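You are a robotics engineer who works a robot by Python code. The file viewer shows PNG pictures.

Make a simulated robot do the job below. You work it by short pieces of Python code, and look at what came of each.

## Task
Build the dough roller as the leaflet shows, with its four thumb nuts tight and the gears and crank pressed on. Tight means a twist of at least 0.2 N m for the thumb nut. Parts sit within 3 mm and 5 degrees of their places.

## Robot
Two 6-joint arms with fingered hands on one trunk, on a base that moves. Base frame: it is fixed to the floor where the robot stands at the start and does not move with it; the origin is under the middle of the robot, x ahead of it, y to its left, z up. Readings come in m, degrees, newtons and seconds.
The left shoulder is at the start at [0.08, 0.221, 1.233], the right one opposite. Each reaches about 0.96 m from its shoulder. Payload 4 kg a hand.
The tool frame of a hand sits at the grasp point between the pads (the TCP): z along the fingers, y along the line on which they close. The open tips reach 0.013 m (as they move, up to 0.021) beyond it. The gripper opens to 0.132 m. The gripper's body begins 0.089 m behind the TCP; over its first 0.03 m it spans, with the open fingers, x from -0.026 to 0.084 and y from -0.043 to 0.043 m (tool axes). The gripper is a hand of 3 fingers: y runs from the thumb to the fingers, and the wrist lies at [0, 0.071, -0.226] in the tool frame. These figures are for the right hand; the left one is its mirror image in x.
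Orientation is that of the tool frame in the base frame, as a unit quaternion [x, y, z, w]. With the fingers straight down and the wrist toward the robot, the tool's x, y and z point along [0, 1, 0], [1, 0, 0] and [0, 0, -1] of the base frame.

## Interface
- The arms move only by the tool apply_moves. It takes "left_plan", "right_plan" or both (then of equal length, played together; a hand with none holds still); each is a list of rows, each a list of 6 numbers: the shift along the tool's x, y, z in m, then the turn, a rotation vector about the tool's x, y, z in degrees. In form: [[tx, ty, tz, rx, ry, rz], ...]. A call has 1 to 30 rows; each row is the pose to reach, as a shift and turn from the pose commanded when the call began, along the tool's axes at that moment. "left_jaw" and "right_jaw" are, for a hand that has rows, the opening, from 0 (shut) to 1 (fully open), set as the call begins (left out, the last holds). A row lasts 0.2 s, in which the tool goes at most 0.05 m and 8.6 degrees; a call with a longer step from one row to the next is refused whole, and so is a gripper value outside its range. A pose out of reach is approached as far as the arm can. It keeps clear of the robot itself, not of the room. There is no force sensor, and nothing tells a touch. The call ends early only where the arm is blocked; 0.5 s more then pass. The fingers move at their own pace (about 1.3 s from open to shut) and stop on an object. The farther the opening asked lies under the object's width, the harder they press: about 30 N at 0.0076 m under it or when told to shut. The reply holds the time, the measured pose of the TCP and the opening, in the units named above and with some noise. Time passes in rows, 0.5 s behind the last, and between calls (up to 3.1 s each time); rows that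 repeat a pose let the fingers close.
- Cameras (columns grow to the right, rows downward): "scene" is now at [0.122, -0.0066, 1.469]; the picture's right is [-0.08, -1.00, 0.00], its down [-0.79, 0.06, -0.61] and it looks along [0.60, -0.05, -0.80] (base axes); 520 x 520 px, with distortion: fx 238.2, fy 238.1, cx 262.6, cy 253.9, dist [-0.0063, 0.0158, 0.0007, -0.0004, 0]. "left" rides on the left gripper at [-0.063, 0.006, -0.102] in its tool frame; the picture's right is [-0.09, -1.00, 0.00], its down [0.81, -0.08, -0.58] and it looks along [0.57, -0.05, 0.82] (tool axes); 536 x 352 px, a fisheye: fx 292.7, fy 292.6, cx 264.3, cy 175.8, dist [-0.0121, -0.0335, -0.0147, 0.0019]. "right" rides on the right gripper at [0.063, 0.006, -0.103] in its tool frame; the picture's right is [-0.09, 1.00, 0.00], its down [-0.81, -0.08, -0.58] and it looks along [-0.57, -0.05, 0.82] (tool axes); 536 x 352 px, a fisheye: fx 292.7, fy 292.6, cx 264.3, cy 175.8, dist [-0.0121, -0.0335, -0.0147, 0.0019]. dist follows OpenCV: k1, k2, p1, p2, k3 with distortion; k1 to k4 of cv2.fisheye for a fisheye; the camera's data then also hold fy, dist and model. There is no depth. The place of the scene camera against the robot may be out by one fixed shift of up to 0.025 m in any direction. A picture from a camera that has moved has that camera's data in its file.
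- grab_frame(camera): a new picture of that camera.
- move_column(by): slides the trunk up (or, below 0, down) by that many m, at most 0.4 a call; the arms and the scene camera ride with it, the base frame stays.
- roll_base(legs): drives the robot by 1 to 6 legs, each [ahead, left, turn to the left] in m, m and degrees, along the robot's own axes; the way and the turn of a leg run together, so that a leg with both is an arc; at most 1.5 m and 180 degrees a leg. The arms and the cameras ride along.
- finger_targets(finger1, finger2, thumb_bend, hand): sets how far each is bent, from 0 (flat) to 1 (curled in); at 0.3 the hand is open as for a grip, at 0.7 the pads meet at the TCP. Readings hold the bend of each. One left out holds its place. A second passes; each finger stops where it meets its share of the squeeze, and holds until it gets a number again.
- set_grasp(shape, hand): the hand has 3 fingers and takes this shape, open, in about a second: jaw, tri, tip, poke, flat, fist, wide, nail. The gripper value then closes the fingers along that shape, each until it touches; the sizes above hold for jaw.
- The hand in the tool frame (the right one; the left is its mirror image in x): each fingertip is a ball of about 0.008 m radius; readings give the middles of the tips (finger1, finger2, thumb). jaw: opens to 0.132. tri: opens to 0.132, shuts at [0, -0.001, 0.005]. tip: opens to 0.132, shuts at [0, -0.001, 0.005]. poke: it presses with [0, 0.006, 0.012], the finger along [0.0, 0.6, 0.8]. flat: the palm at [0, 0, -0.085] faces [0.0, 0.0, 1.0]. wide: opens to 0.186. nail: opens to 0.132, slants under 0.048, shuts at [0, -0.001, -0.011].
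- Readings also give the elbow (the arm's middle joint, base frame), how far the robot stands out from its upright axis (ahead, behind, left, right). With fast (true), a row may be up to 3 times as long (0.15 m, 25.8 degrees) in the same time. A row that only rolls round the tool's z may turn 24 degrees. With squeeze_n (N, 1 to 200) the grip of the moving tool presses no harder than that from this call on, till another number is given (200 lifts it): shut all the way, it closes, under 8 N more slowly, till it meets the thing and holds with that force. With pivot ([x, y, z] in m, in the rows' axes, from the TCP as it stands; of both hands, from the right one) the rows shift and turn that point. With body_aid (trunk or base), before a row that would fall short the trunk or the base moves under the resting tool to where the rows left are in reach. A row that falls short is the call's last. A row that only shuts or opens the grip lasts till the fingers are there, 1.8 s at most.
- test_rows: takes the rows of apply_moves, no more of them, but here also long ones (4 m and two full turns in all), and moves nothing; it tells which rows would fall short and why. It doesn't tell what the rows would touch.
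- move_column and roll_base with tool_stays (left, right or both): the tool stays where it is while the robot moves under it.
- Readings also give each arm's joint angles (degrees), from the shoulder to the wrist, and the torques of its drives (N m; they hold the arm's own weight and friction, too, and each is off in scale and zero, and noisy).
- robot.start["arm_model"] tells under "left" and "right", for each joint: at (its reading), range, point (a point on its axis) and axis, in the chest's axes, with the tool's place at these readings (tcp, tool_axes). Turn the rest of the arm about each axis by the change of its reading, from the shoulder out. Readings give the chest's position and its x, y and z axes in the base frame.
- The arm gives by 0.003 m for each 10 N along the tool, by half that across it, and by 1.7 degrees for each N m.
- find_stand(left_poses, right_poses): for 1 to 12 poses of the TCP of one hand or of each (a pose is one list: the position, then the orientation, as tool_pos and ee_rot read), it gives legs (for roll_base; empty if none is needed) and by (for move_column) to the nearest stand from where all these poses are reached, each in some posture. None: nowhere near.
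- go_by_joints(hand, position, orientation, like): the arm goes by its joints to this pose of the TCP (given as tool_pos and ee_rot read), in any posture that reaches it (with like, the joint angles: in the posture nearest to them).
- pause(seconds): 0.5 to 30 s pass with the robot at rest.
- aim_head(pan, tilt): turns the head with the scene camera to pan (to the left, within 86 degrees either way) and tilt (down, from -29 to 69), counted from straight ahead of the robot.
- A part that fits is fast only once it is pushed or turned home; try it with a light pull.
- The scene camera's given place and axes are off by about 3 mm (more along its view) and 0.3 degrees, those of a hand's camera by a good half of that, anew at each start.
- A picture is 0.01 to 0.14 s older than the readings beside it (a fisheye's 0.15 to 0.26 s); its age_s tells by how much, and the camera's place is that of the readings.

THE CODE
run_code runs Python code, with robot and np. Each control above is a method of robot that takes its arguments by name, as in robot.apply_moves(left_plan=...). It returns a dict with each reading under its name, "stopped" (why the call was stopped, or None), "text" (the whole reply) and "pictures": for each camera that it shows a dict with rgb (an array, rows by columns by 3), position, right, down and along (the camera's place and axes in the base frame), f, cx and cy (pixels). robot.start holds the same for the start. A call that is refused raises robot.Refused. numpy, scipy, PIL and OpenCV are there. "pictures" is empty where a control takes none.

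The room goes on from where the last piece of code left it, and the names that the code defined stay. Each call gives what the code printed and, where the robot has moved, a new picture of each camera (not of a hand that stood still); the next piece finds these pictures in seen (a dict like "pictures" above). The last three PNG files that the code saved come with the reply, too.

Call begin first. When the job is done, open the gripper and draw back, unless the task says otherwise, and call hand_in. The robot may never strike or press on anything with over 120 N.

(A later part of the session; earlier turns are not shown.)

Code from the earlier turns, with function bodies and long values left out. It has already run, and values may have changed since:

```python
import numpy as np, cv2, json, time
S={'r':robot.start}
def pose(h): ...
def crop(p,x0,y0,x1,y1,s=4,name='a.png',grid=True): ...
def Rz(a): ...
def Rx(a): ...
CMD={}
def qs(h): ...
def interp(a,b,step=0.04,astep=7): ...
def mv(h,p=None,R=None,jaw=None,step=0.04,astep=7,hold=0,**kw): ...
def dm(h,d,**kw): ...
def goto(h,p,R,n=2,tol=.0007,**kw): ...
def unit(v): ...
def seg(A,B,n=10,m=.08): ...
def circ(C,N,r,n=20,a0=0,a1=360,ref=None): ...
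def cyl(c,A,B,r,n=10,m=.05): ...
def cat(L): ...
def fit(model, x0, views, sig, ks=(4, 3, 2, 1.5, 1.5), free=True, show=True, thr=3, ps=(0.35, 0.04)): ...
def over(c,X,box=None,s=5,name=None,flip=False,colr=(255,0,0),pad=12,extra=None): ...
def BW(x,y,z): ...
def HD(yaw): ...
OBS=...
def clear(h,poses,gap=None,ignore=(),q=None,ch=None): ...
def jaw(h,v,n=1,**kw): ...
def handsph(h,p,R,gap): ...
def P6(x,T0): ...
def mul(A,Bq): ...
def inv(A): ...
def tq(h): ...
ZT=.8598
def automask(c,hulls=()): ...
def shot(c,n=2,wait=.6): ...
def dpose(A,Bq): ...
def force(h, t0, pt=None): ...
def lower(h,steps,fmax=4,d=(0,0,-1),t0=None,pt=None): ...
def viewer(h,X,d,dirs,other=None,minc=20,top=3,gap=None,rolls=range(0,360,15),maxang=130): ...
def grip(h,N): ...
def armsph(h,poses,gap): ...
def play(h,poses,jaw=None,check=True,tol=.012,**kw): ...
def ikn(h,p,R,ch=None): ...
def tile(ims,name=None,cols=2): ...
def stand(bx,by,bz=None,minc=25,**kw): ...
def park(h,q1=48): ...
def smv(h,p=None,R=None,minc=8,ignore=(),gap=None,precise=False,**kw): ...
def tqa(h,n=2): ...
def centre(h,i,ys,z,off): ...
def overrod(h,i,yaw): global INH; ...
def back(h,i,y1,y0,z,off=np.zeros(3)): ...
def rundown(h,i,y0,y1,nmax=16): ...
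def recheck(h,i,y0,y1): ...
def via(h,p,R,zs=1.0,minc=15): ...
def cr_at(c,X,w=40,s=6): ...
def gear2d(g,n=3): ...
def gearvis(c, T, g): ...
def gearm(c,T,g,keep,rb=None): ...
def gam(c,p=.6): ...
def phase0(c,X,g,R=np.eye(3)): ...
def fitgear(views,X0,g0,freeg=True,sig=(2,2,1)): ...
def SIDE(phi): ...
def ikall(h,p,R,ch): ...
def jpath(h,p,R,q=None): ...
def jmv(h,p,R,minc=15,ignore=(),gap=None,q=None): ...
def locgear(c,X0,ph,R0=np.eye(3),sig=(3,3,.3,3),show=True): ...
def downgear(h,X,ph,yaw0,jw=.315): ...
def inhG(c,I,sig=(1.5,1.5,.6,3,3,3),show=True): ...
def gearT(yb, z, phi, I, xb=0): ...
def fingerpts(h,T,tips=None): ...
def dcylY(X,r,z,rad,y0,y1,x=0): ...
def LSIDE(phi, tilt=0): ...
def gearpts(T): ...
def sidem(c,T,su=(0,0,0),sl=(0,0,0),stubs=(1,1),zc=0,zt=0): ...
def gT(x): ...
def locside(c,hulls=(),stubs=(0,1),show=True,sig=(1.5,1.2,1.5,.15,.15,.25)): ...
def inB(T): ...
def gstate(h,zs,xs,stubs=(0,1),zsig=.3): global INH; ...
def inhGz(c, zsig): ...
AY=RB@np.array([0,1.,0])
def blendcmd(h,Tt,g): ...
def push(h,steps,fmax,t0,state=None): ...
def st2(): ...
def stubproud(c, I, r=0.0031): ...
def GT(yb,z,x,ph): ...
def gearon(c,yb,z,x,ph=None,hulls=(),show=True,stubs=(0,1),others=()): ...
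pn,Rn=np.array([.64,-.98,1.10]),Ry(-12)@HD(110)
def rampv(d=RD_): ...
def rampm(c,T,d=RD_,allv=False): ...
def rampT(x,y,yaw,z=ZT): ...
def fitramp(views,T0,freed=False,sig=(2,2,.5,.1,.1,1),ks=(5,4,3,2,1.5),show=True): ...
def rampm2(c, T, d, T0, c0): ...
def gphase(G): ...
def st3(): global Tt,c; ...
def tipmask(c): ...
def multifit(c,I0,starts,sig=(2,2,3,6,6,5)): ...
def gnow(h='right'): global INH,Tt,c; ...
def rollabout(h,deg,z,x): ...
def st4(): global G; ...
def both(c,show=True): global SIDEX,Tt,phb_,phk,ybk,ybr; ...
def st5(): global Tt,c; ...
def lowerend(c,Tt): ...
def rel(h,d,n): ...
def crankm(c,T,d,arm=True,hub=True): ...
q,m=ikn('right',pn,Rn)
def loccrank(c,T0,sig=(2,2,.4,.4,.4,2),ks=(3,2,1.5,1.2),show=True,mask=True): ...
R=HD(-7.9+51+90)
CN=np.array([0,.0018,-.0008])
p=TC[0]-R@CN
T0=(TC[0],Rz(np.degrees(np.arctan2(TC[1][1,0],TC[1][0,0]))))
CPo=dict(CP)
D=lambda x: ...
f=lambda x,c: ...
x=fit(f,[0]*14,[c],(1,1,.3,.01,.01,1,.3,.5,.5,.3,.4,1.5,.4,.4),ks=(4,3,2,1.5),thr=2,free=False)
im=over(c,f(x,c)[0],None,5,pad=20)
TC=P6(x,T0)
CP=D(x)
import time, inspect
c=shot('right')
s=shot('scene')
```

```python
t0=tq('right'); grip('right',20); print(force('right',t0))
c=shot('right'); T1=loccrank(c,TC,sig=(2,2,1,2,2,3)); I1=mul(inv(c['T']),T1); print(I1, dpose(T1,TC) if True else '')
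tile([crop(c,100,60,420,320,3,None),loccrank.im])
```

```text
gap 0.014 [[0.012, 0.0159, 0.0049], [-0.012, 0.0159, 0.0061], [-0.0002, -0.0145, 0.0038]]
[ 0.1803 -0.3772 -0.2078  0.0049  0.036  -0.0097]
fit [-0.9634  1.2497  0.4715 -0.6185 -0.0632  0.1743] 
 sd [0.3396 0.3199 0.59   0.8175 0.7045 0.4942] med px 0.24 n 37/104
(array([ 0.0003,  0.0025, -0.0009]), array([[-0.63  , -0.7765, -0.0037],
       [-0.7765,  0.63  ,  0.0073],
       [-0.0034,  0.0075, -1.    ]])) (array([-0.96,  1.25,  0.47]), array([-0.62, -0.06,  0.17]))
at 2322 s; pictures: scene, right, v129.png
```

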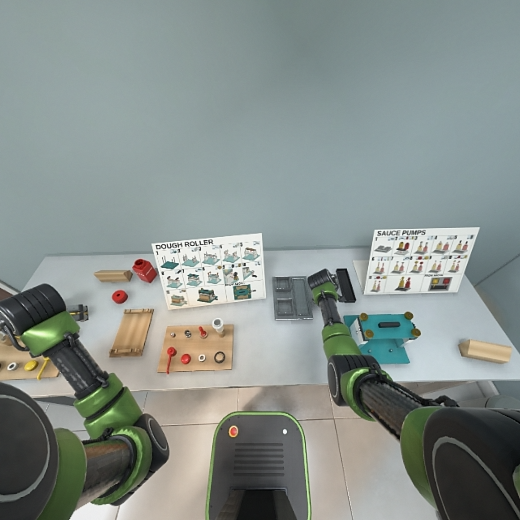

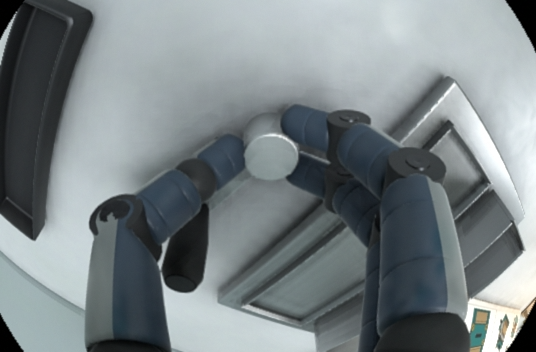

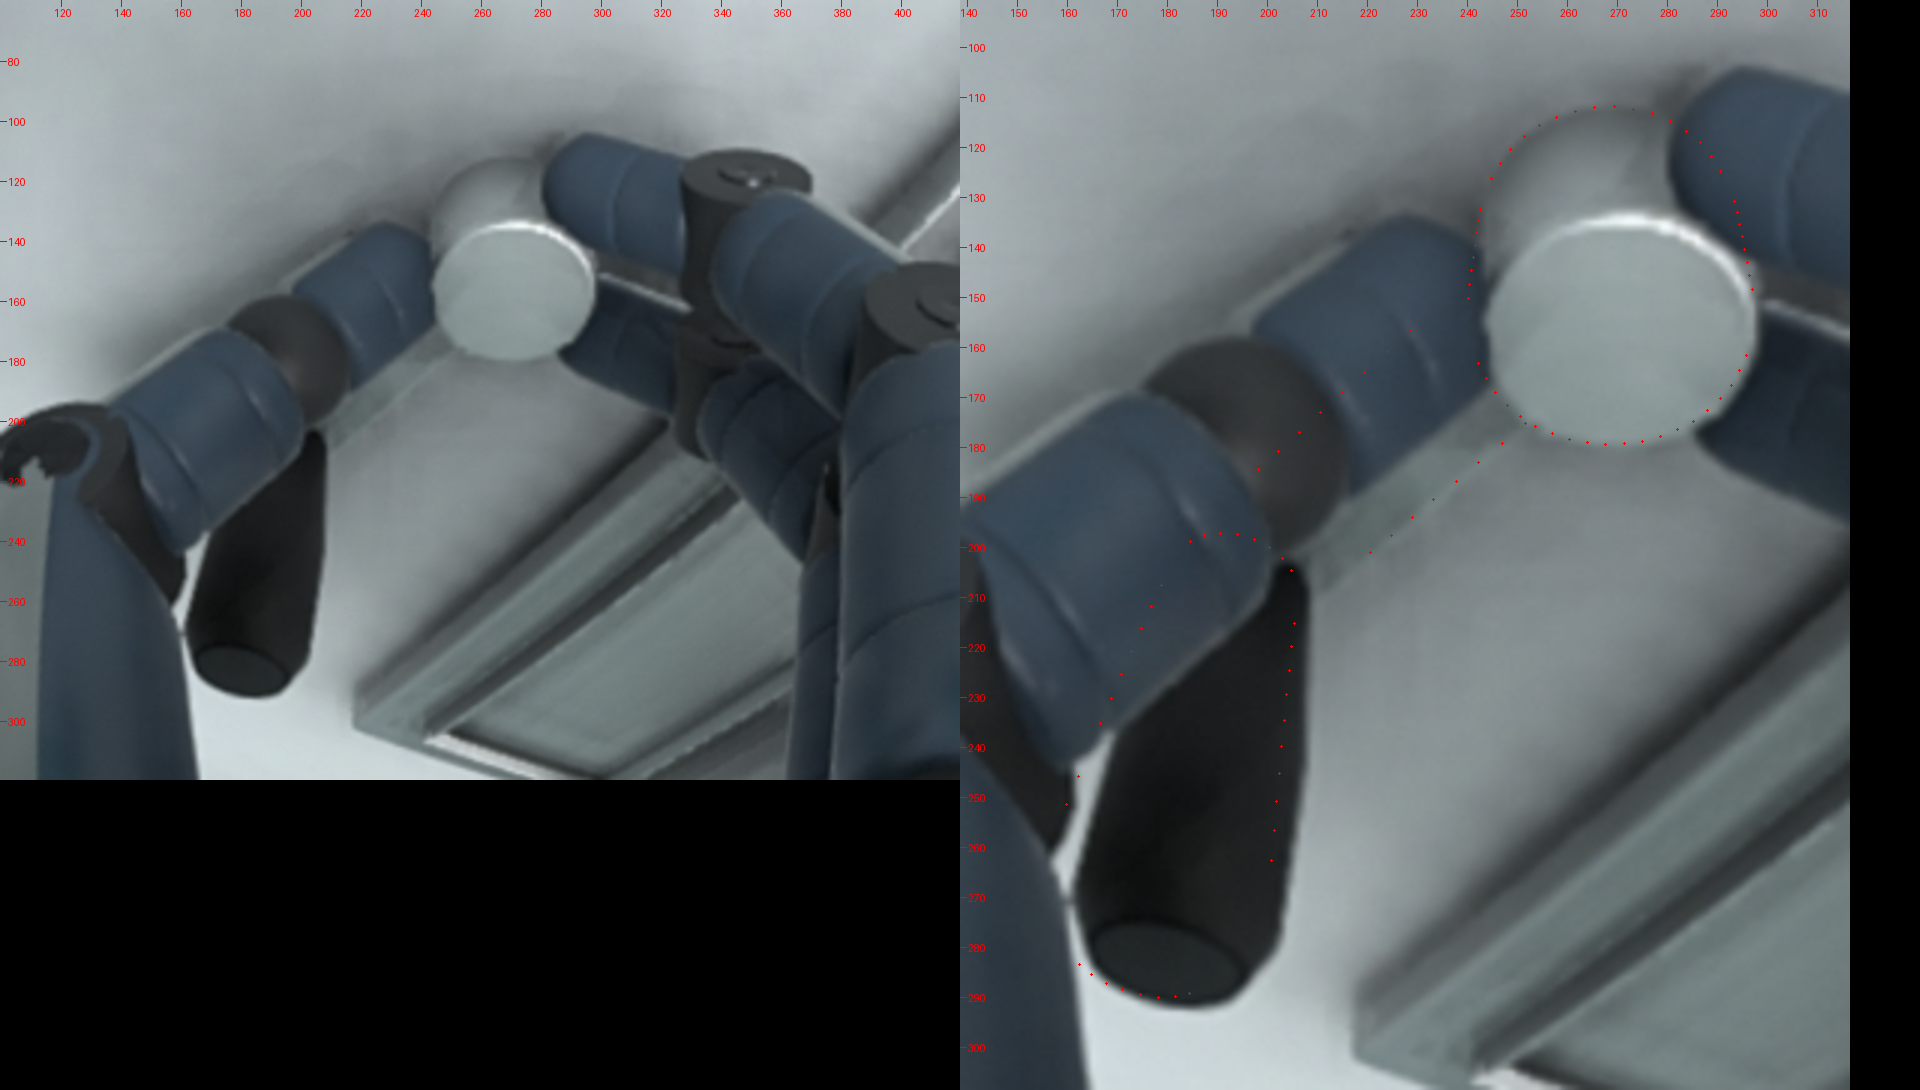

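```python
t0=tq('right')
dm('right',(0,0,.008),step=.004); dm('right',(0,0,.025),step=.008); print(force('right',t0))
c=shot('right'); print(S['r']['right_fingertips'])
I0=(np.array([0,.003,-.0005]),I1[1])
T1=loccrank(c,mul(c['T'],I0),sig=(1,1,1.5,4,4,3),ks=(5,4,3,2,1.5)); I2=mul(inv(c['T']),T1); print(I2)
tile([crop(c,100,60,420,320,3,None),loccrank.im])
```

```text
[ 0.6544 -0.2138 -1.0837 -0.0078  0.0444 -0.0303]
[[0.0122, 0.0153, 0.0044], [-0.012, 0.0159, 0.0061], [-0.0002, -0.0145, 0.0038]]
fit [ 0.0892  0.2065  0.8211 -3.1184  1.9469  1.3155] 
 sd [0.2328 0.1923 0.4928 0.4785 0.5912 0.3281] med px 0.27 n 52/104
(array([-0.0002,  0.0031, -0.0013]), array([[-0.6471, -0.7596, -0.0652],
       [-0.762 ,  0.6471,  0.0249],
       [ 0.0233,  0.0658, -0.9976]]))
at 2325 s; pictures: scene, right, v130.png
```

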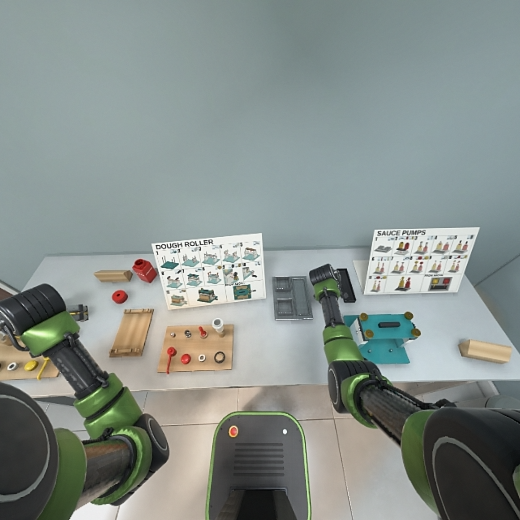

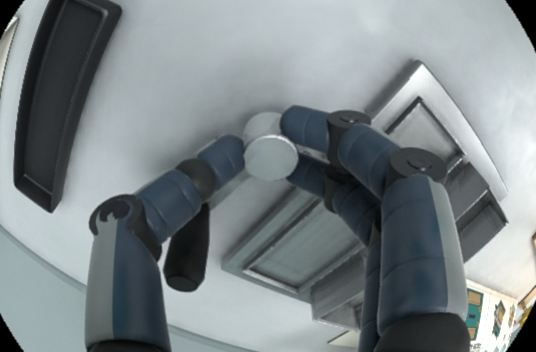

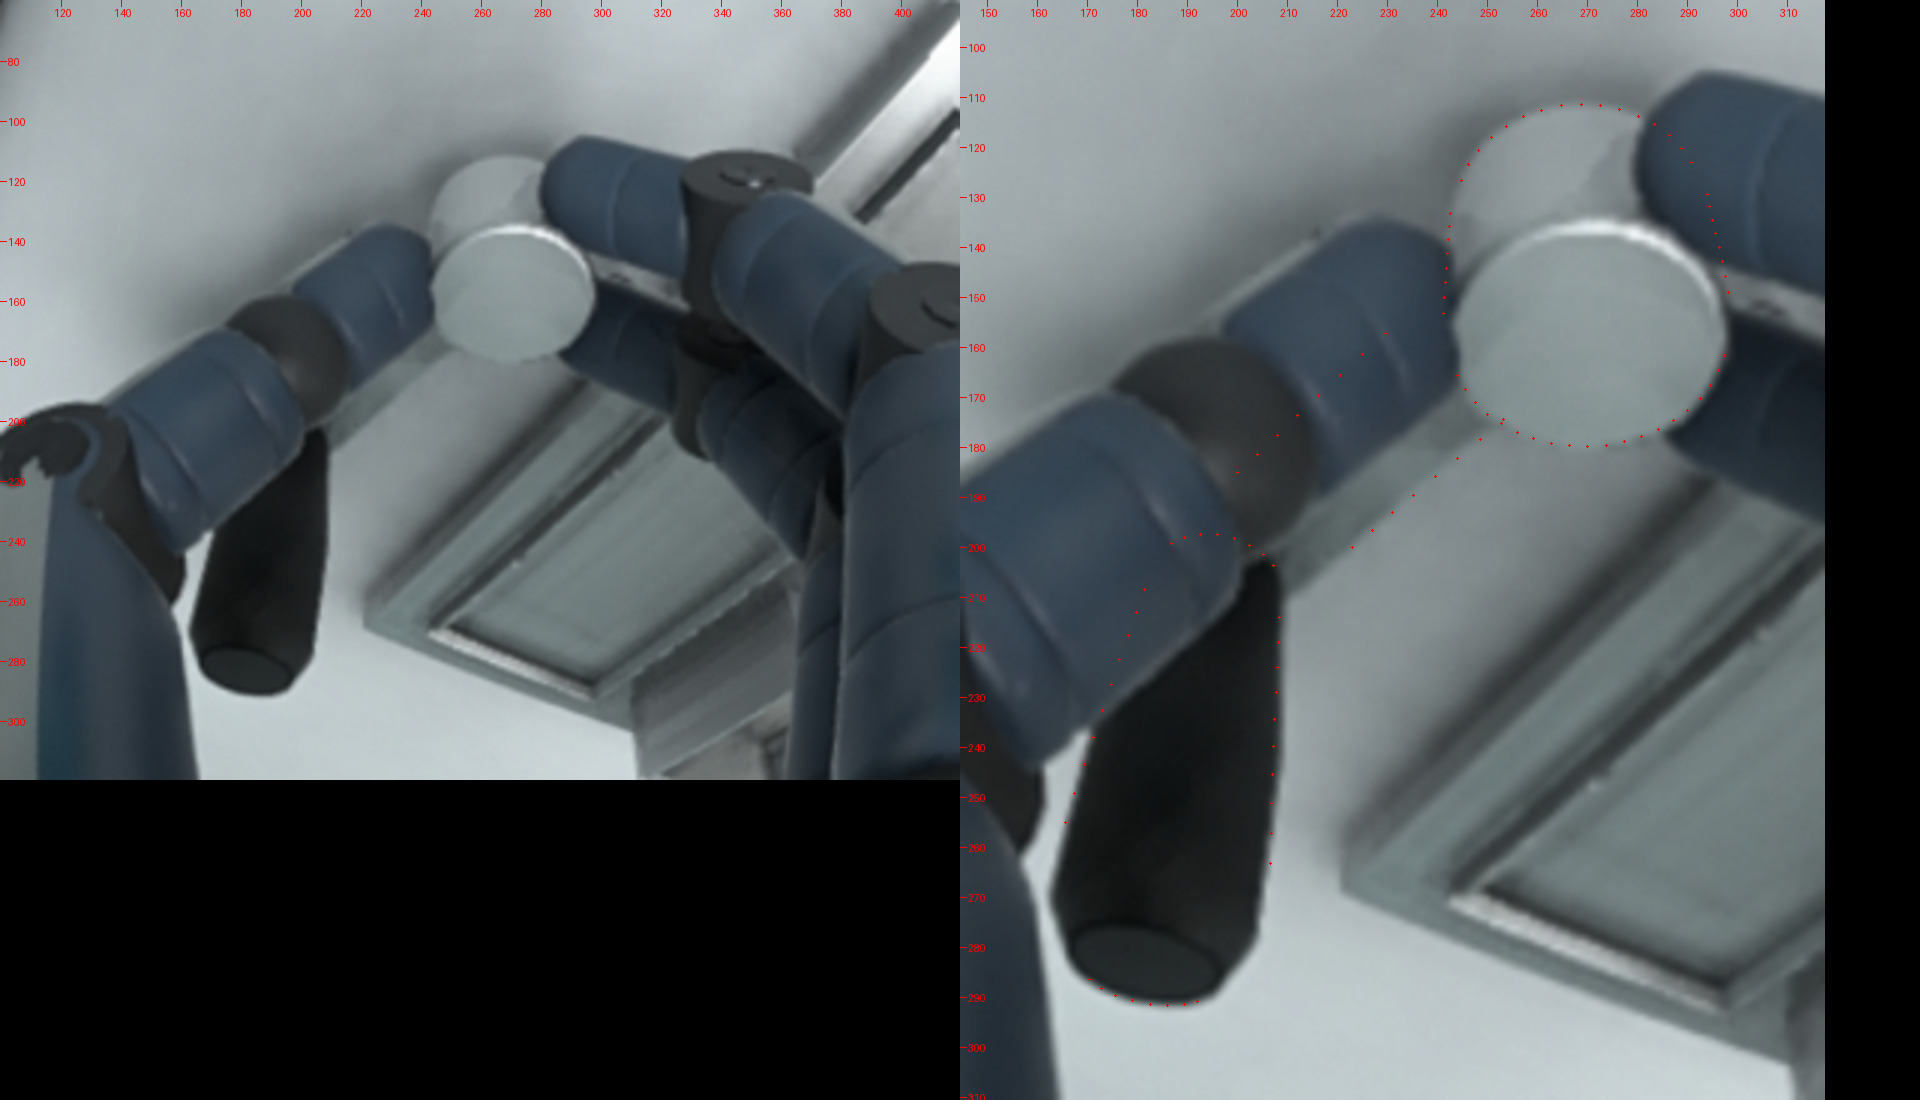

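```python
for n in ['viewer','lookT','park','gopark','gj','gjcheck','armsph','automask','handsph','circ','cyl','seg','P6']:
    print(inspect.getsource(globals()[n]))
cH1=c
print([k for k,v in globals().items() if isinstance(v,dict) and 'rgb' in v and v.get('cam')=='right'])
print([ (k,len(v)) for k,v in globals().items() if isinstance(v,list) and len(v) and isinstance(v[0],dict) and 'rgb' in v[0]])
for k in ('crank','crankhub'): OBS.pop(k)
dm('right',(0,0,.12)); print(pose('right'),qs('right'),qs('left'),pose('left'))
```

```text
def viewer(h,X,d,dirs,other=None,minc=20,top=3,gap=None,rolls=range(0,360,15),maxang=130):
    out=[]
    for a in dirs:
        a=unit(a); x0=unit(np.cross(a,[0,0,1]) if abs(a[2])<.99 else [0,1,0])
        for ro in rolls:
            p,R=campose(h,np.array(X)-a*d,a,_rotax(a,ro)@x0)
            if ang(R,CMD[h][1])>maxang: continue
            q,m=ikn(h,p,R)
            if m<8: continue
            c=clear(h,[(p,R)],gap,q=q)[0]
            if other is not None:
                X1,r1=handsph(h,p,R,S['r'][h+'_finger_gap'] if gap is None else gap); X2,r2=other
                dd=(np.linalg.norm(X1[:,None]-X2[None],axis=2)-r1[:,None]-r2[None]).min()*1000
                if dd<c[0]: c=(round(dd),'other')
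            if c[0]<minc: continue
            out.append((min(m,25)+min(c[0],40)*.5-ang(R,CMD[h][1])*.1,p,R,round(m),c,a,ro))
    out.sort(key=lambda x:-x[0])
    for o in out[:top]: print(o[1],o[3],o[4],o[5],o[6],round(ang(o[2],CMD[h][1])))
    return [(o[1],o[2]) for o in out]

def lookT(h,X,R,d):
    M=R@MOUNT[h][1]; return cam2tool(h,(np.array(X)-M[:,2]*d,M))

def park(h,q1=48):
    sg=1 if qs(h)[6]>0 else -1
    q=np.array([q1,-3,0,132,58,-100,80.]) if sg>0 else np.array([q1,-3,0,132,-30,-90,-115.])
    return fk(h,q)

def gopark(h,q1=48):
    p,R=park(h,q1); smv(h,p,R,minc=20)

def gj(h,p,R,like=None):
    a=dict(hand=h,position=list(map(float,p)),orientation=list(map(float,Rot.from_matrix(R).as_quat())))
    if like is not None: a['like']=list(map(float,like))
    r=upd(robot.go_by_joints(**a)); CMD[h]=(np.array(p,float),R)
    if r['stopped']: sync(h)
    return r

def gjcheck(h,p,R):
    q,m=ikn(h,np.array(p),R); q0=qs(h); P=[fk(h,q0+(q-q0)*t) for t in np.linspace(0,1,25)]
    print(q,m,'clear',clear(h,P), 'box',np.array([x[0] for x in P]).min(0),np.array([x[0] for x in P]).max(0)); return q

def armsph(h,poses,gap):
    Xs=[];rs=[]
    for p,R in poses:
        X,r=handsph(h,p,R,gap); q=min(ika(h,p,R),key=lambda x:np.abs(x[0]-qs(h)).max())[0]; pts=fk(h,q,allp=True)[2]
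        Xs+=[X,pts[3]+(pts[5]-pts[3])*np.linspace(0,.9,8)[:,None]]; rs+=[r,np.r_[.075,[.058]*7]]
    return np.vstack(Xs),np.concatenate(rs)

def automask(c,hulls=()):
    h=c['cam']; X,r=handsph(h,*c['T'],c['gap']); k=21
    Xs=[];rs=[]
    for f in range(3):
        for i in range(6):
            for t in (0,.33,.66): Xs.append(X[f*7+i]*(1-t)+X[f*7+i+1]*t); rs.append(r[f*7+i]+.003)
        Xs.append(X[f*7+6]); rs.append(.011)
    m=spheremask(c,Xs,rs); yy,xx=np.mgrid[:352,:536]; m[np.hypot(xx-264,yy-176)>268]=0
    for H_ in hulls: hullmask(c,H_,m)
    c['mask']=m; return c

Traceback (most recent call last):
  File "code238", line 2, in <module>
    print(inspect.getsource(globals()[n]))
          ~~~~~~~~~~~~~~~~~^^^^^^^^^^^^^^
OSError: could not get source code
at 2325 s; pictures: none, as the robot has not moved
```

```python
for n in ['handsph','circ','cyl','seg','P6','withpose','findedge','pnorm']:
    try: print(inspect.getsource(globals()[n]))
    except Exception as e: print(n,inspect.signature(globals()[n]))
cH1=c
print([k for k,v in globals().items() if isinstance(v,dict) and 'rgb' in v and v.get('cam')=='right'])
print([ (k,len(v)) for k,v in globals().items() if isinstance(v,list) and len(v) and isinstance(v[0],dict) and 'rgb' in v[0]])
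for k in ('crank','crankhub'): OBS.pop(k)
dm('right',(0,0,.12)); print(pose('right'),qs('right'),qs('left'),pose('left'))
```

```text
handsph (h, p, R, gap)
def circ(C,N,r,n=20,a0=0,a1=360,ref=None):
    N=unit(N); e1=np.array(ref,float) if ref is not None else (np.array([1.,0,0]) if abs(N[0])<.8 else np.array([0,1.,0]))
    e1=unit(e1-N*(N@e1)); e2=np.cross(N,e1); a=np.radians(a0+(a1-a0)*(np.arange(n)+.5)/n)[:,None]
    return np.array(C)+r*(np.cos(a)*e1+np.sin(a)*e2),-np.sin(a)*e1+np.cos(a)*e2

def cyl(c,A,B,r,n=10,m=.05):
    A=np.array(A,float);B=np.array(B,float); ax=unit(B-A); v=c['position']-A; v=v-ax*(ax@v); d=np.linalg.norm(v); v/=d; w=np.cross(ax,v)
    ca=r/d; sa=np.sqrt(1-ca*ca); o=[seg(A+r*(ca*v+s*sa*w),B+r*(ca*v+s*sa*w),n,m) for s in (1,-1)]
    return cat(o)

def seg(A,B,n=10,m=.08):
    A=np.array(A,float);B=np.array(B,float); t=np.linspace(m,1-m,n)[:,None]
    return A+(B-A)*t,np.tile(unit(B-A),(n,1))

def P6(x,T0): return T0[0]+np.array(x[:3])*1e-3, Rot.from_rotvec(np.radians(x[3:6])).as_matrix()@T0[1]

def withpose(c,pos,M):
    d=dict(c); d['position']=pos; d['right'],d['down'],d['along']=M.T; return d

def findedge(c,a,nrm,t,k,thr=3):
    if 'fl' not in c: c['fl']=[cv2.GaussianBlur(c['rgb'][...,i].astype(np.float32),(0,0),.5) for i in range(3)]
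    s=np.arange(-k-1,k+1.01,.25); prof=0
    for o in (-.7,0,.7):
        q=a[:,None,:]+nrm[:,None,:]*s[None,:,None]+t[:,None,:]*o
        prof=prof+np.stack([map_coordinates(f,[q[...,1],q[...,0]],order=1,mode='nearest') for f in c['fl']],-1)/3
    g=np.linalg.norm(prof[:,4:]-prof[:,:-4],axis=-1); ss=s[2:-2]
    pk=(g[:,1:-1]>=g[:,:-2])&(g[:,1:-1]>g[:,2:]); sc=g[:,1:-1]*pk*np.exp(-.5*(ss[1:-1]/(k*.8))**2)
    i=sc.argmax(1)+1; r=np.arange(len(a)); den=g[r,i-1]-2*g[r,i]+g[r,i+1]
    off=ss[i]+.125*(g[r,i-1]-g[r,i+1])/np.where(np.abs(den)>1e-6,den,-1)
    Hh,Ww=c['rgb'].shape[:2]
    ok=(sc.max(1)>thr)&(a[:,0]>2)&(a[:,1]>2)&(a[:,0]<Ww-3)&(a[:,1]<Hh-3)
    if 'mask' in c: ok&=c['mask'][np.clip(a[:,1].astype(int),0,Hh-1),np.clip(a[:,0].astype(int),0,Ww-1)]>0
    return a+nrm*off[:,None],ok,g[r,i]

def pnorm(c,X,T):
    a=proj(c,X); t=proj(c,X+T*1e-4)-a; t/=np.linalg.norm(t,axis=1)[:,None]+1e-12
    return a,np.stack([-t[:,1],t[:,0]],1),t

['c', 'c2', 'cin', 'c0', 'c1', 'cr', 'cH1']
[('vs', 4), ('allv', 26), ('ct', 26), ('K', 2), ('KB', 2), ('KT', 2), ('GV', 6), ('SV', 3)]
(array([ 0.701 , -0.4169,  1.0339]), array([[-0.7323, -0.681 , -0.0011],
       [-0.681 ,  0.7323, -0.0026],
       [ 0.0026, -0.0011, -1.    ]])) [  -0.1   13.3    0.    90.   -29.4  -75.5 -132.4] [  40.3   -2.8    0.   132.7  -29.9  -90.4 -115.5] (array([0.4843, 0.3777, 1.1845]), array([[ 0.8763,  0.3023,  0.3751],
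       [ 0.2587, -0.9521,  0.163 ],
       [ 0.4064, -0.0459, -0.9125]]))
at 2326 s; pictures: scene, right
```

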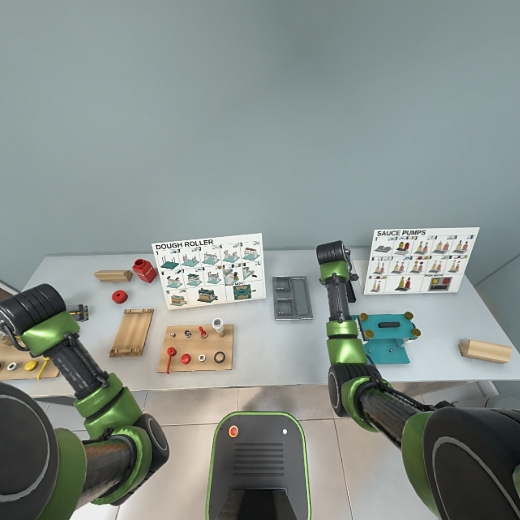

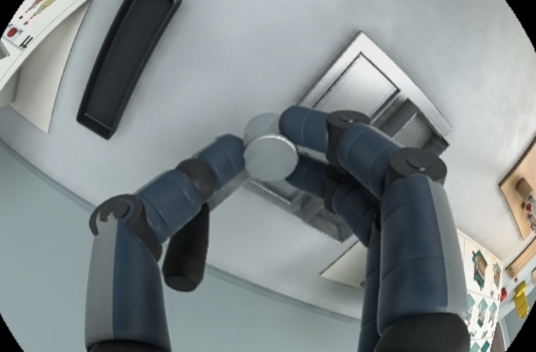

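```python
INH=I2
for z in (1.05,1.10,1.15,1.2):
  for y in (-.17,-.22,-.27):
    p=np.array([.55,y,z]); q,m=ikn('right',p,SIDE(51))
    if q is None: print(z,y,None); continue
    P,_=jpath('right',p,SIDE(51),q); print(z,y,q,round(m),clear('right',P),np.array([x[0] for x in P]).min(0))
```

```text
1.05 -0.17 [   3.7733    7.9882    0.       70.7496   51.0419 -111.8867  -71.7555] 3 [(48, 'stand'), (70, 'standR'), (79, 'nut0')] [ 0.55   -0.3997  0.9802]
1.05 -0.22 None
1.05 -0.27 None
1.1 -0.17 None
1.1 -0.22 None
1.1 -0.27 None
1.15 -0.17 None
1.15 -0.22 None
1.15 -0.27 None
1.2 -0.17 None
1.2 -0.22 None
1.2 -0.27 None
at 2326 s; pictures: none, as the robot has not moved
```

```python
best=[]
for z in (1.12,1.18):
  for y in (-.12,-.2):
   for x in (.5,.58):
    for lean in (40,55,70):
     for yw in (90,110,130,150):
      p=np.array([x,y,z]); R=Rx(lean)@HD(yw); q,m=ikn('right',p,R)
      if q is None or q[6]>0: continue
      best.append((round(min(m,25)+lean*.2),x,y,z,lean,yw,round(m),np.round(q)))
best.sort(key=lambda x:-x[0])
for b in best[:10]: print(b)
print((Rx(40)@HD(90))[:,2])
```

```text
(39, 0.58, -0.12, 1.12, 70, 110, 28, array([ -9.,  -0.,   0., 107.,  28., -87., -90.]))
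(39, 0.58, -0.12, 1.12, 70, 130, 38, array([  -9.,   -4.,    0.,  109.,   30.,  -73., -106.]))
(39, 0.58, -0.12, 1.12, 70, 150, 34, array([  -8.,   -7.,    0.,  108.,   38.,  -59., -127.]))
(39, 0.58, -0.2, 1.12, 70, 130, 35, array([   4.,   -4.,    0.,  109.,   36.,  -80., -117.]))
(39, 0.58, -0.2, 1.12, 70, 150, 34, array([   6.,   -7.,    0.,  109.,   45.,  -68., -138.]))
(39, 0.58, -0.12, 1.18, 70, 130, 30, array([  -9.,   -2.,    0.,  117.,   29.,  -82., -101.]))
(39, 0.58, -0.12, 1.18, 70, 150, 30, array([  -8.,   -5.,    0.,  117.,   35.,  -68., -120.]))
(39, 0.58, -0.2, 1.18, 70, 130, 27, array([   4.,   -2.,    0.,  117.,   36.,  -88., -111.]))
(39, 0.58, -0.2, 1.18, 70, 150, 30, array([   6.,   -5.,    0.,  117.,   43.,  -76., -130.]))
(37, 0.5, -0.12, 1.12, 70, 110, 23, array([-11., -12.,   0., 119.,  27., -86., -88.]))
[ 0.      0.6428 -0.766 ]
at 2326 s; pictures: none, as the robot has not moved
```

```python
smv('right',(.68,-.38,1.12),minc=20)
jmv('right',np.array([.58,-.12,1.12]),Rx(70)@HD(130),minc=40)
cH2=shot('right'); T2=mul(cH2['T'],INH); X=T2[0]-T2[1][:,2]*.012
oth=armsph('right',[CMD['right']],.02); zt=CMD['right'][1][:,2]
Xc=np.array([T2[0]+T2[1]@np.array(v) for v in [(0,0,-.012),(.03,0,-.015),(.055,0,-.01),(.055,0,.02)]]); oth=(np.vstack([oth[0],Xc]),np.r_[oth[1],[.016]*4])
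VA=viewer('left',X,.17,[-zt,unit(-zt+[.3,0,0]),unit(-zt+[0,0,-.4]),unit(-zt+[.3,0,-.3])],oth,minc=25)
VB=viewer('left',X,.17,[unit([.2,-.5,-1]),unit([0,-.4,-1]),unit([0,-.6,-1])],oth,minc=25)
VC=viewer('left',X,.17,[unit([1,-.5,-.3]),unit([1,-.7,-.3]),unit([1,-.7,0])],oth,minc=25)
```

```text
[ 0.5571 -0.0664  1.1012] 28 (32, 'other') [ 0.2873 -0.9001  0.3276] 120 111
[ 0.5569 -0.063   1.1133] 30 (29, 'other') [ 0.3039 -0.9518  0.0426] 135 97
[ 0.5581 -0.0627  1.112 ] 30 (28, 'other') [ 0.3039 -0.9518  0.0426] 150 96
[ 0.5341 -0.0838  1.1236] 21 (30, 'other') [ 0.8192 -0.5735  0.    ] 60 116
[ 0.5348 -0.0828  1.1249] 22 (27, 'other') [ 0.8192 -0.5735  0.    ] 45 128
[ 0.5335 -0.0846  1.1221] 18 (26, 'other') [ 0.8192 -0.5735  0.    ] 75 105
at 2331 s; pictures: scene, right
```

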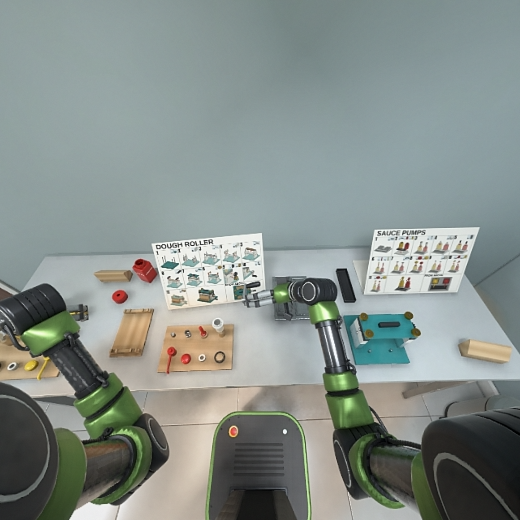

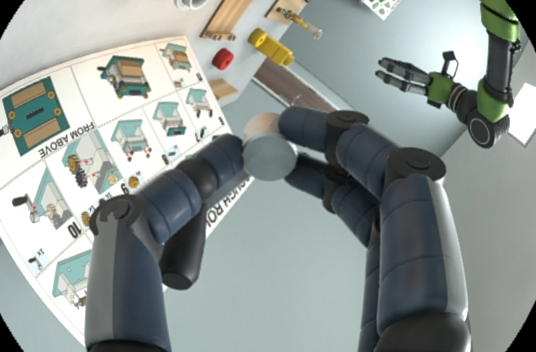

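```python
def oclear(h,P,oth):
    o=9
    for p,R in P:
        X1,r1=handsph(h,p,R,S['r'][h+'_finger_gap']); o=min(o,(np.linalg.norm(X1[:,None]-oth[0][None],axis=2)-r1[:,None]-oth[1][None]).min())
    return round(o*1000)
p,R=VA[1]; q,m=ikn('left',p,R); print(q,m)
pp=p+np.array([-.02,.08,.03]); q1,m1=ikn('left',pp,R); P,_=jpath('left',pp,R,q1); print(q1,m1,clear('left',P),oclear('left',P,oth))
if q1[6]<0 and oclear('left',P,oth)>25:
    jmv('left',pp,R,minc=30,q=q1); smv('left',p,R,minc=25)
    cA=shot('left'); cHA=shot('right')
    tile([crop(cA,0,0,536,352,2,None),cr_at(cA,X,50,8) if False else crop(cA,200,110,330,240,6,None)])
```

```text
[   9.4019   -3.724     0.      107.4273   41.5669  -84.5687 -133.4045] 30.431326790815064
[  22.6781   -2.4588    0.      111.1766   45.2119  -96.9655 -139.2303] 18.0345297227922 [(110, 'pumpR'), (158, 'boardRs'), (189, 'leaf00')] 102
at 2337 s; pictures: scene, left, v131.png
```

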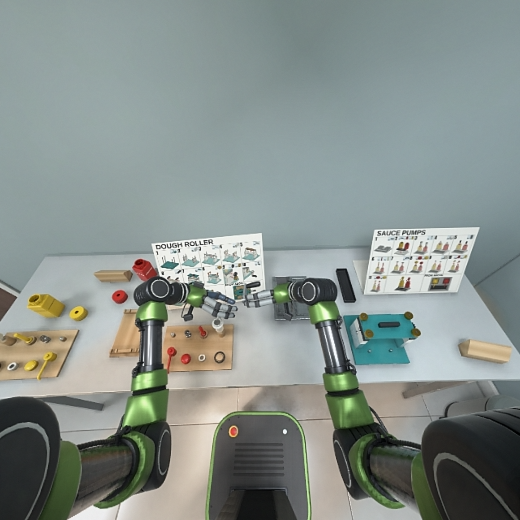

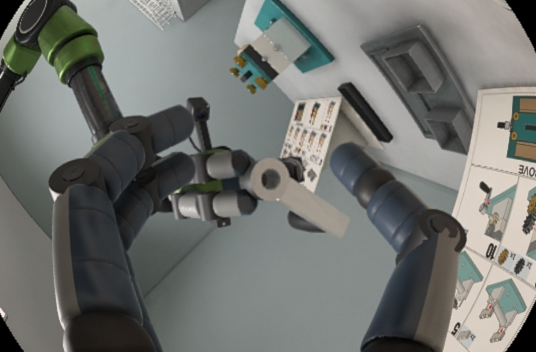

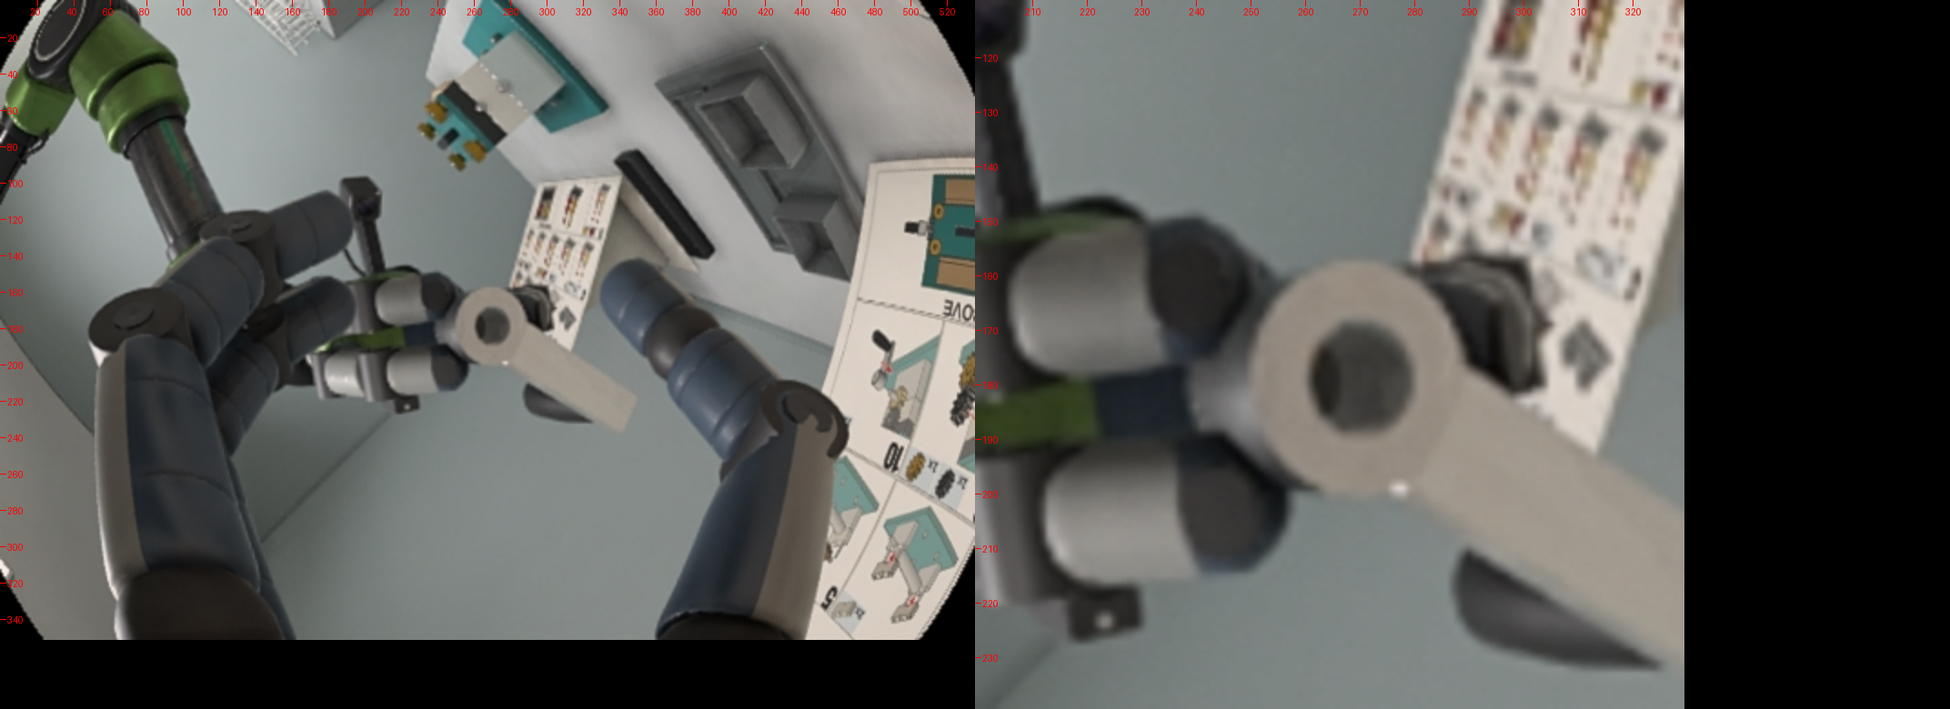

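```python
p,R=VC[0]; q,m=ikn('left',p,R); print(q,m)
P=interp(CMD['left'],(p,R),.01,4); print(oclear('left',P,oth),clear('left',P), [round(ikn('left',*x)[1]) for x in P[::3]])
pm=(CMD['left'][0]+p)/2+np.array([-.02,.02,0]); 
P=interp(CMD['left'],(p,R),.01,4); P=[(a+np.array([-.015,.02,0])*np.sin(np.pi*(k+1)/len(P)),b) for k,(a,b) in enumerate(P)]
print(oclear('left',P,oth))
if oclear('left',P,oth)>=25 and q[6]<0:
    play('left',P); cB=shot('left'); cHB=shot('right')
    tile([crop(cB,0,0,536,352,2,None),crop(cB,200,110,350,260,6,None)])
```

```text
[ 13.6092 -13.6053   0.      96.6737  68.8982 -90.9701 -77.3138] 20.7893170047372
27 [(51, 'pumpR'), (122, 'boardRs'), (167, 'boardR')] [29, 27, 25, 24, 23, 23, 23]
30
at 2343 s; pictures: scene, left, v132.png
```

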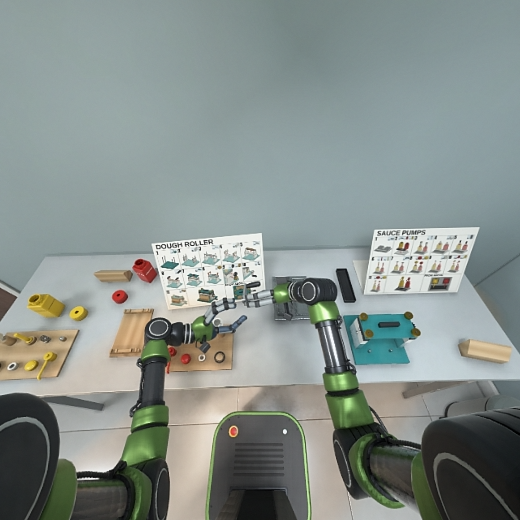

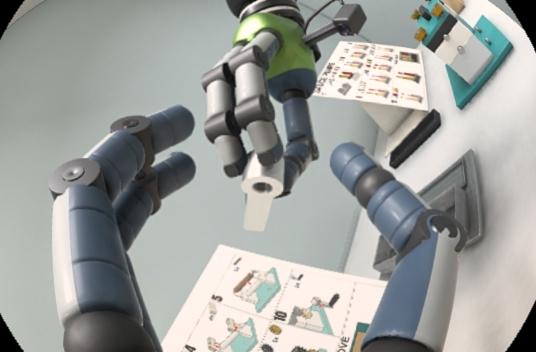

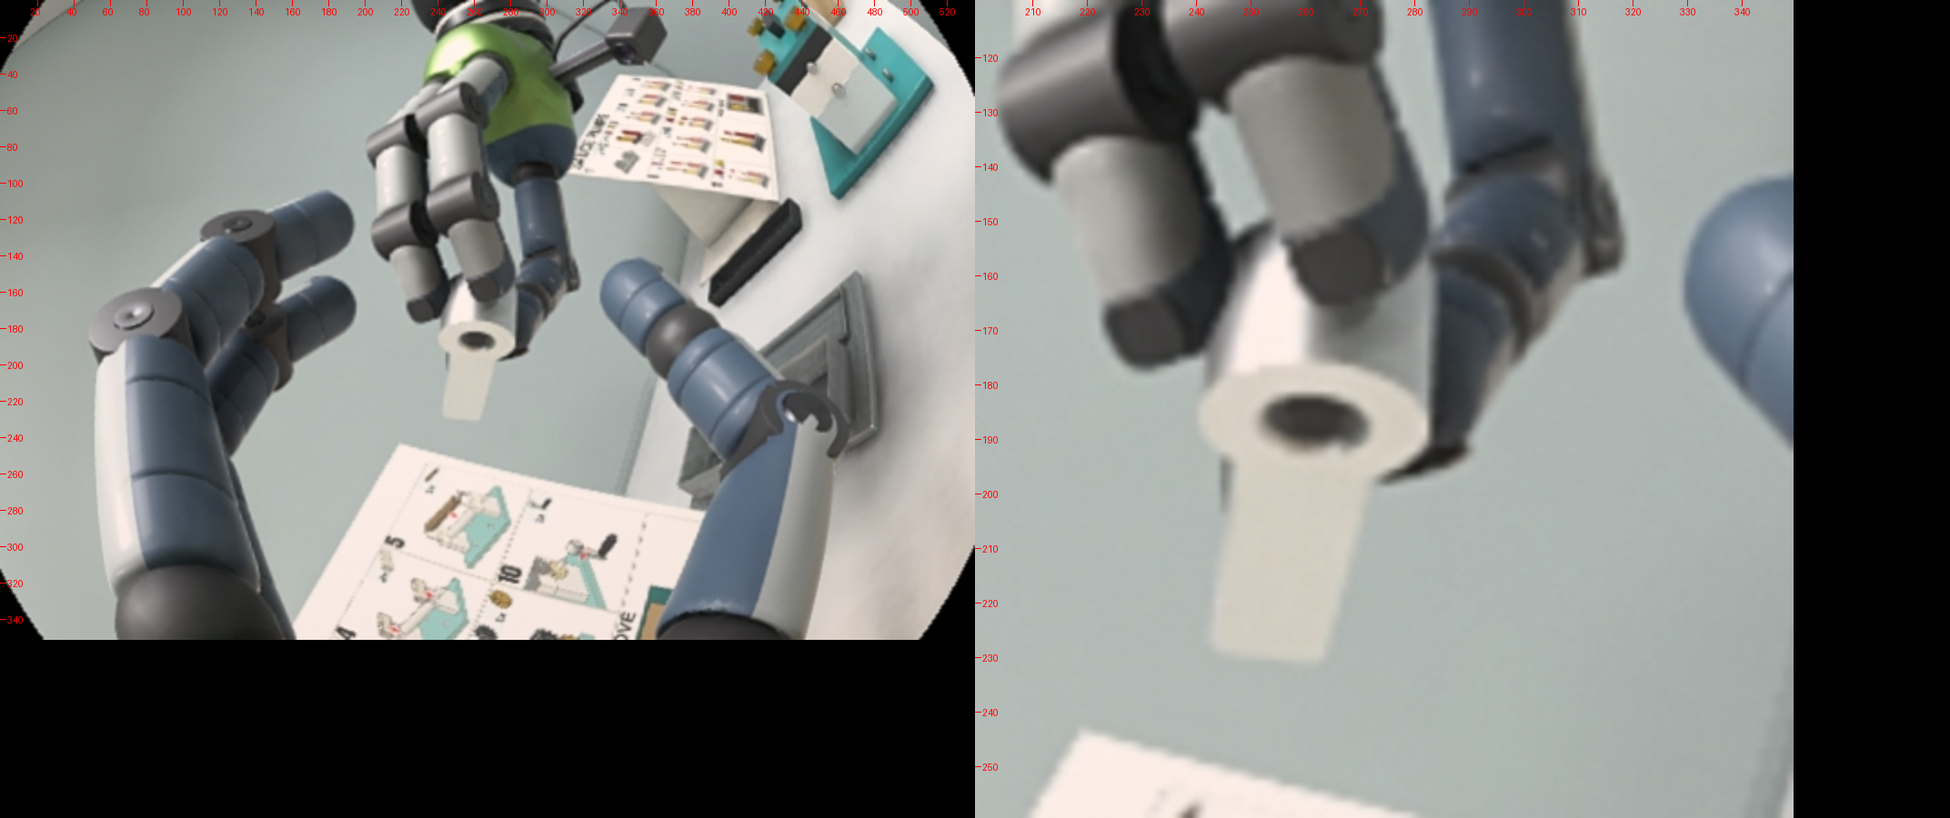

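```python
CQ=dict(rh=.012,Lh=.0205,rb=.0059,wa=.008,Le=.063,La=.0555,zh=.035,rt=.0062,r0=.0072,r1=.0097,za=.013)
def crank2(c,T,d,kind):
    O,R=T; Wd=lambda *p:O+R@np.array(p); z=R[:,2]; L=[]; v=c['position']-O; zb=-d['Lh']
    if kind=='R':
        L+=[circ(Wd(0,0,-.0007),z,d['rh']-.0002,24,-85,85,ref=-v),cyl(c,Wd(0,0,-.002),Wd(0,0,zb+.001),d['rh'],8),circ(Wd(0,0,zb+.0003),z,d['rh']-.0001,20,-75,75,ref=v)]
        L+=[seg(Wd(.016,d['wa'],zb),Wd(d['La']-.008,d['wa'],zb),8)] if False else []
        H0,H1=Wd(d['La'],0,-d['za']+.002),Wd(d['La'],0,d['zh']-.012)
        a=cyl(c,H0,H1,d['r0'],10); b=cyl(c,H0,H1,d['r1'],10); t=np.tile(np.linspace(.05,.95,10),2)[:,None]; L.append((a[0]*(1-t)+b[0]*t,a[1]))
        L+=[circ(Wd(d['La'],0,d['zh']),z,d['rt'],12,-70,70,ref=-(c['position']-H0))]
    else:
        L+=[circ(Wd(0,0,zb),z,d['rh'],30,50,310,ref=R[:,0]),circ(Wd(0,0,zb),z,d['rb'],16)]
        for s in (1,-1): L.append(seg(Wd(.018,s*d['wa'],zb),Wd(d['Le'],s*d['wa'],zb),12))
        L.append(seg(Wd(d['Le'],d['wa'],zb),Wd(d['Le'],-d['wa'],zb),8,.15))
    return cat(L)
automask(cHB); Tw=loccrank(cHB,mul(cHB['T'],INH),sig=(1,1,1,3,3,3),ks=(5,4,3,2,1.5)); print(mul(inv(cHB['T']),Tw))
tile([over(cA,crank2(cA,Tw,CQ,'L')[0],None,7,pad=20),over(cB,crank2(cB,Tw,CQ,'L')[0],None,7,pad=20),over(cHB,crank2(cHB,Tw,CQ,'R')[0],None,4,pad=20)],cols=3)
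```

```text
fit [ 0.2392 -0.5855 -0.5333  2.5835 -0.1631 -0.1792] 
 sd [0.2542 0.4371 0.2314 0.468  0.3465 0.4675] med px 0.23 n 50/104
(array([ 0.0001,  0.0024, -0.0017]), array([[-0.6494, -0.7597, -0.0334],
       [-0.76  ,  0.6499, -0.0071],
       [ 0.0271,  0.0208, -0.9994]]))
at 2343 s; pictures: v133.png
```

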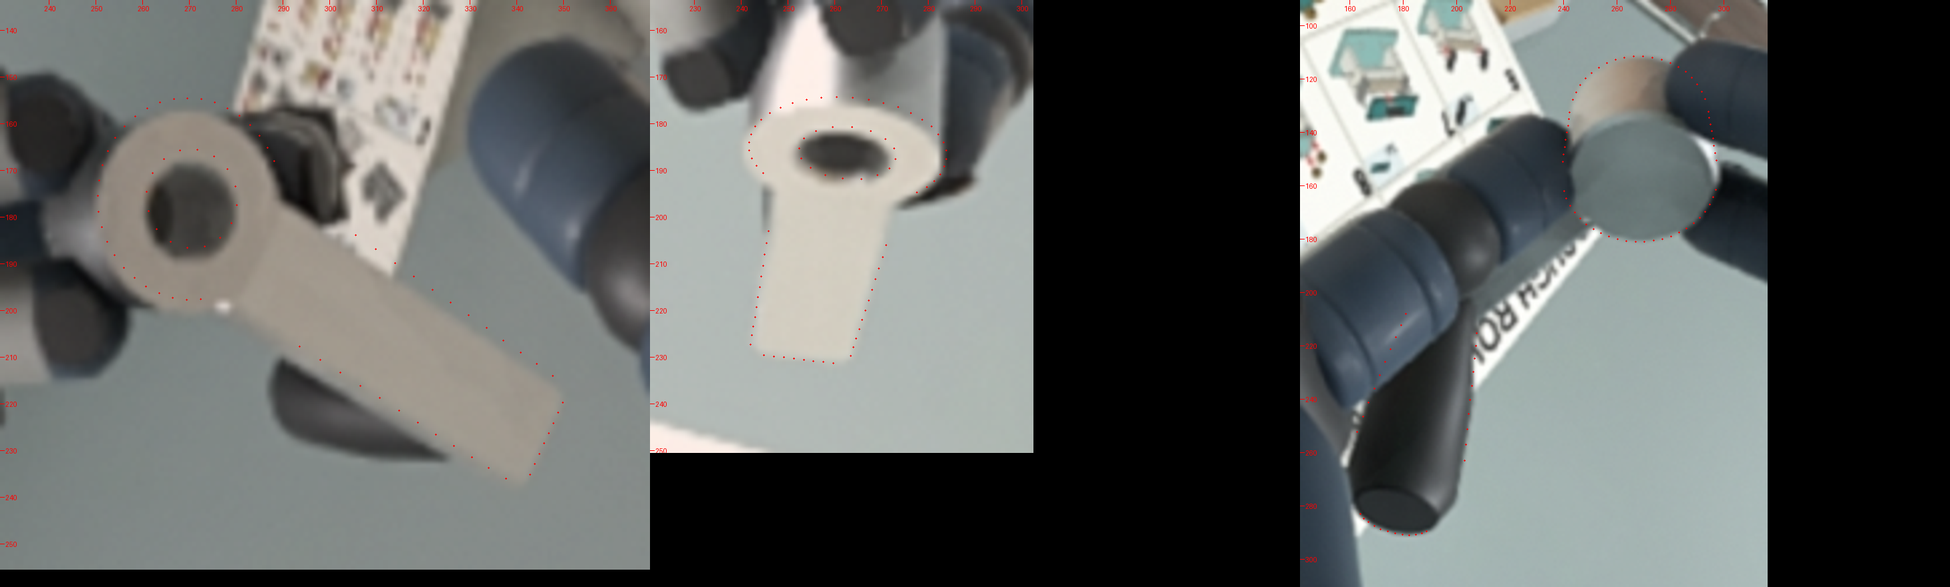

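```python
kk=list(CQ)
def fj(x,c):
    d={k:CQ[k]+x[6+i]*1e-3 for i,k in enumerate(kk)}; T=P6(x,Tw)
    if c['cam']=='right': return crank2(c,T,d,'R')
    j=17 if c['tag']=='A' else 20
    return crank2(c,(T[0]+np.array(x[j:j+3])*1e-3,T[1]),d,'L')
cA['tag']='A'; cB['tag']='B'
for v in (cA,cB): v.pop('mask',None)
x0=np.zeros(23); x0[17:20]=cA['down']*1.4; x0[20:23]=cB['down']*.7
x=fit(fj,x0,[cHB,cA,cB],[1,1,1,2,2,2]+[.1,.7,.4,.4,1,.5,1,.5,.5,.5,.3]+[1]*6,ks=(3,2,1.5,1.2),free=False,thr=2)
CQ2={k:CQ[k]+x[6+i]*1e-3 for i,k in enumerate(kk)}; print(CQ2); Tw2=P6(x,Tw); INH=mul(inv(cHB['T']),Tw2); print(INH, 'mouth',INH[0]-INH[1][:,2]*CQ2['Lh'])
tile([over(v,fj(x,v)[0],None,s,pad=20) for v,s in ((cA,7),(cB,7),(cHB,4))],cols=3)
smv('left',CMD['left'][0]+[-.03,.12,.06],minc=25); p,R=park('left',40); jmv('left',p,R,minc=30)
```

```text
fit [-0.1491  0.515   0.0793 -0.1171  0.2407 -0.9535  0.0006 -0.3628 -0.1397 -0.1571 -0.1064 -0.0757 -0.1809  0.2016  0.2835 -0.0616  0.      0.7424
  0.3957  1.0777  0.4422  0.4903  0.0297] 
 sd [0.2959 0.4423 0.1538 0.3985 0.1673 0.3563 0.0628 0.4368 0.0899 0.1088 0.572  0.4252 0.4648 0.378  0.2961 0.2049 0.3    0.4233 0.7887 0.1756 0.8103
 0.6742 0.189 ] med px 0.14 n 196/248
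{'rh': np.float64(0.012000616752997283), 'Lh': np.float64(0.020137238441024503), 'rb': np.float64(0.0057603109733008785), 'wa': np.float64(0.007842933584125897), 'Le': np.float64(0.06289361626299954), 'La': np.float64(0.05542431080335736), 'zh': np.float64(0.034819110648321126), 'rt': np.float64(0.006401556295249339), 'r0': np.float64(0.007483517769094258), 'r1': np.float64(0.009638407732123886), 'za': np.float64(0.013000000873143893)}
(array([ 0.    ,  0.0027, -0.0012]), array([[-0.6422, -0.7661, -0.0237],
       [-0.7664,  0.6423,  0.0032],
       [ 0.0128,  0.0202, -0.9997]])) mouth [0.0005 0.0026 0.0189]
Traceback (most recent call last):
  File "code246", line 13, in <module>
    smv('left',CMD['left'][0]+[-.03,.12,.06],minc=25); p,R=park('left',40); jmv('left',p,R,minc=30)
    ~~~^^^^^^^^^^^^^^^^^^^^^^^^^^^^^^^^^^^^^^^^^^^^^^
  File "code118", line 7, in smv
    return goto(h,p,R,**kw) if precise else mv(h,p,R,**kw)
                                            ~~^^^^^^^^^^^^
  File "code7", line 43, in mv
    return play(h,interp(CMD[h],(p,R),step,astep)+[(p,R)]*hold,jaw,**kw)
  File "code74", line 6, in play
    if q is None: raise Exception('not reachable at row %d of %d'%(m,len(poses)))
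                  ^^^^^^^^^^^^^^^^^^^^^^^^^^^^^^^^^^^^^^^^^^^^^^^^^^^^^^^^^^^^^^^
Exception: not reachable at row 3 of 4
at 2343 s; pictures: v134.png
```

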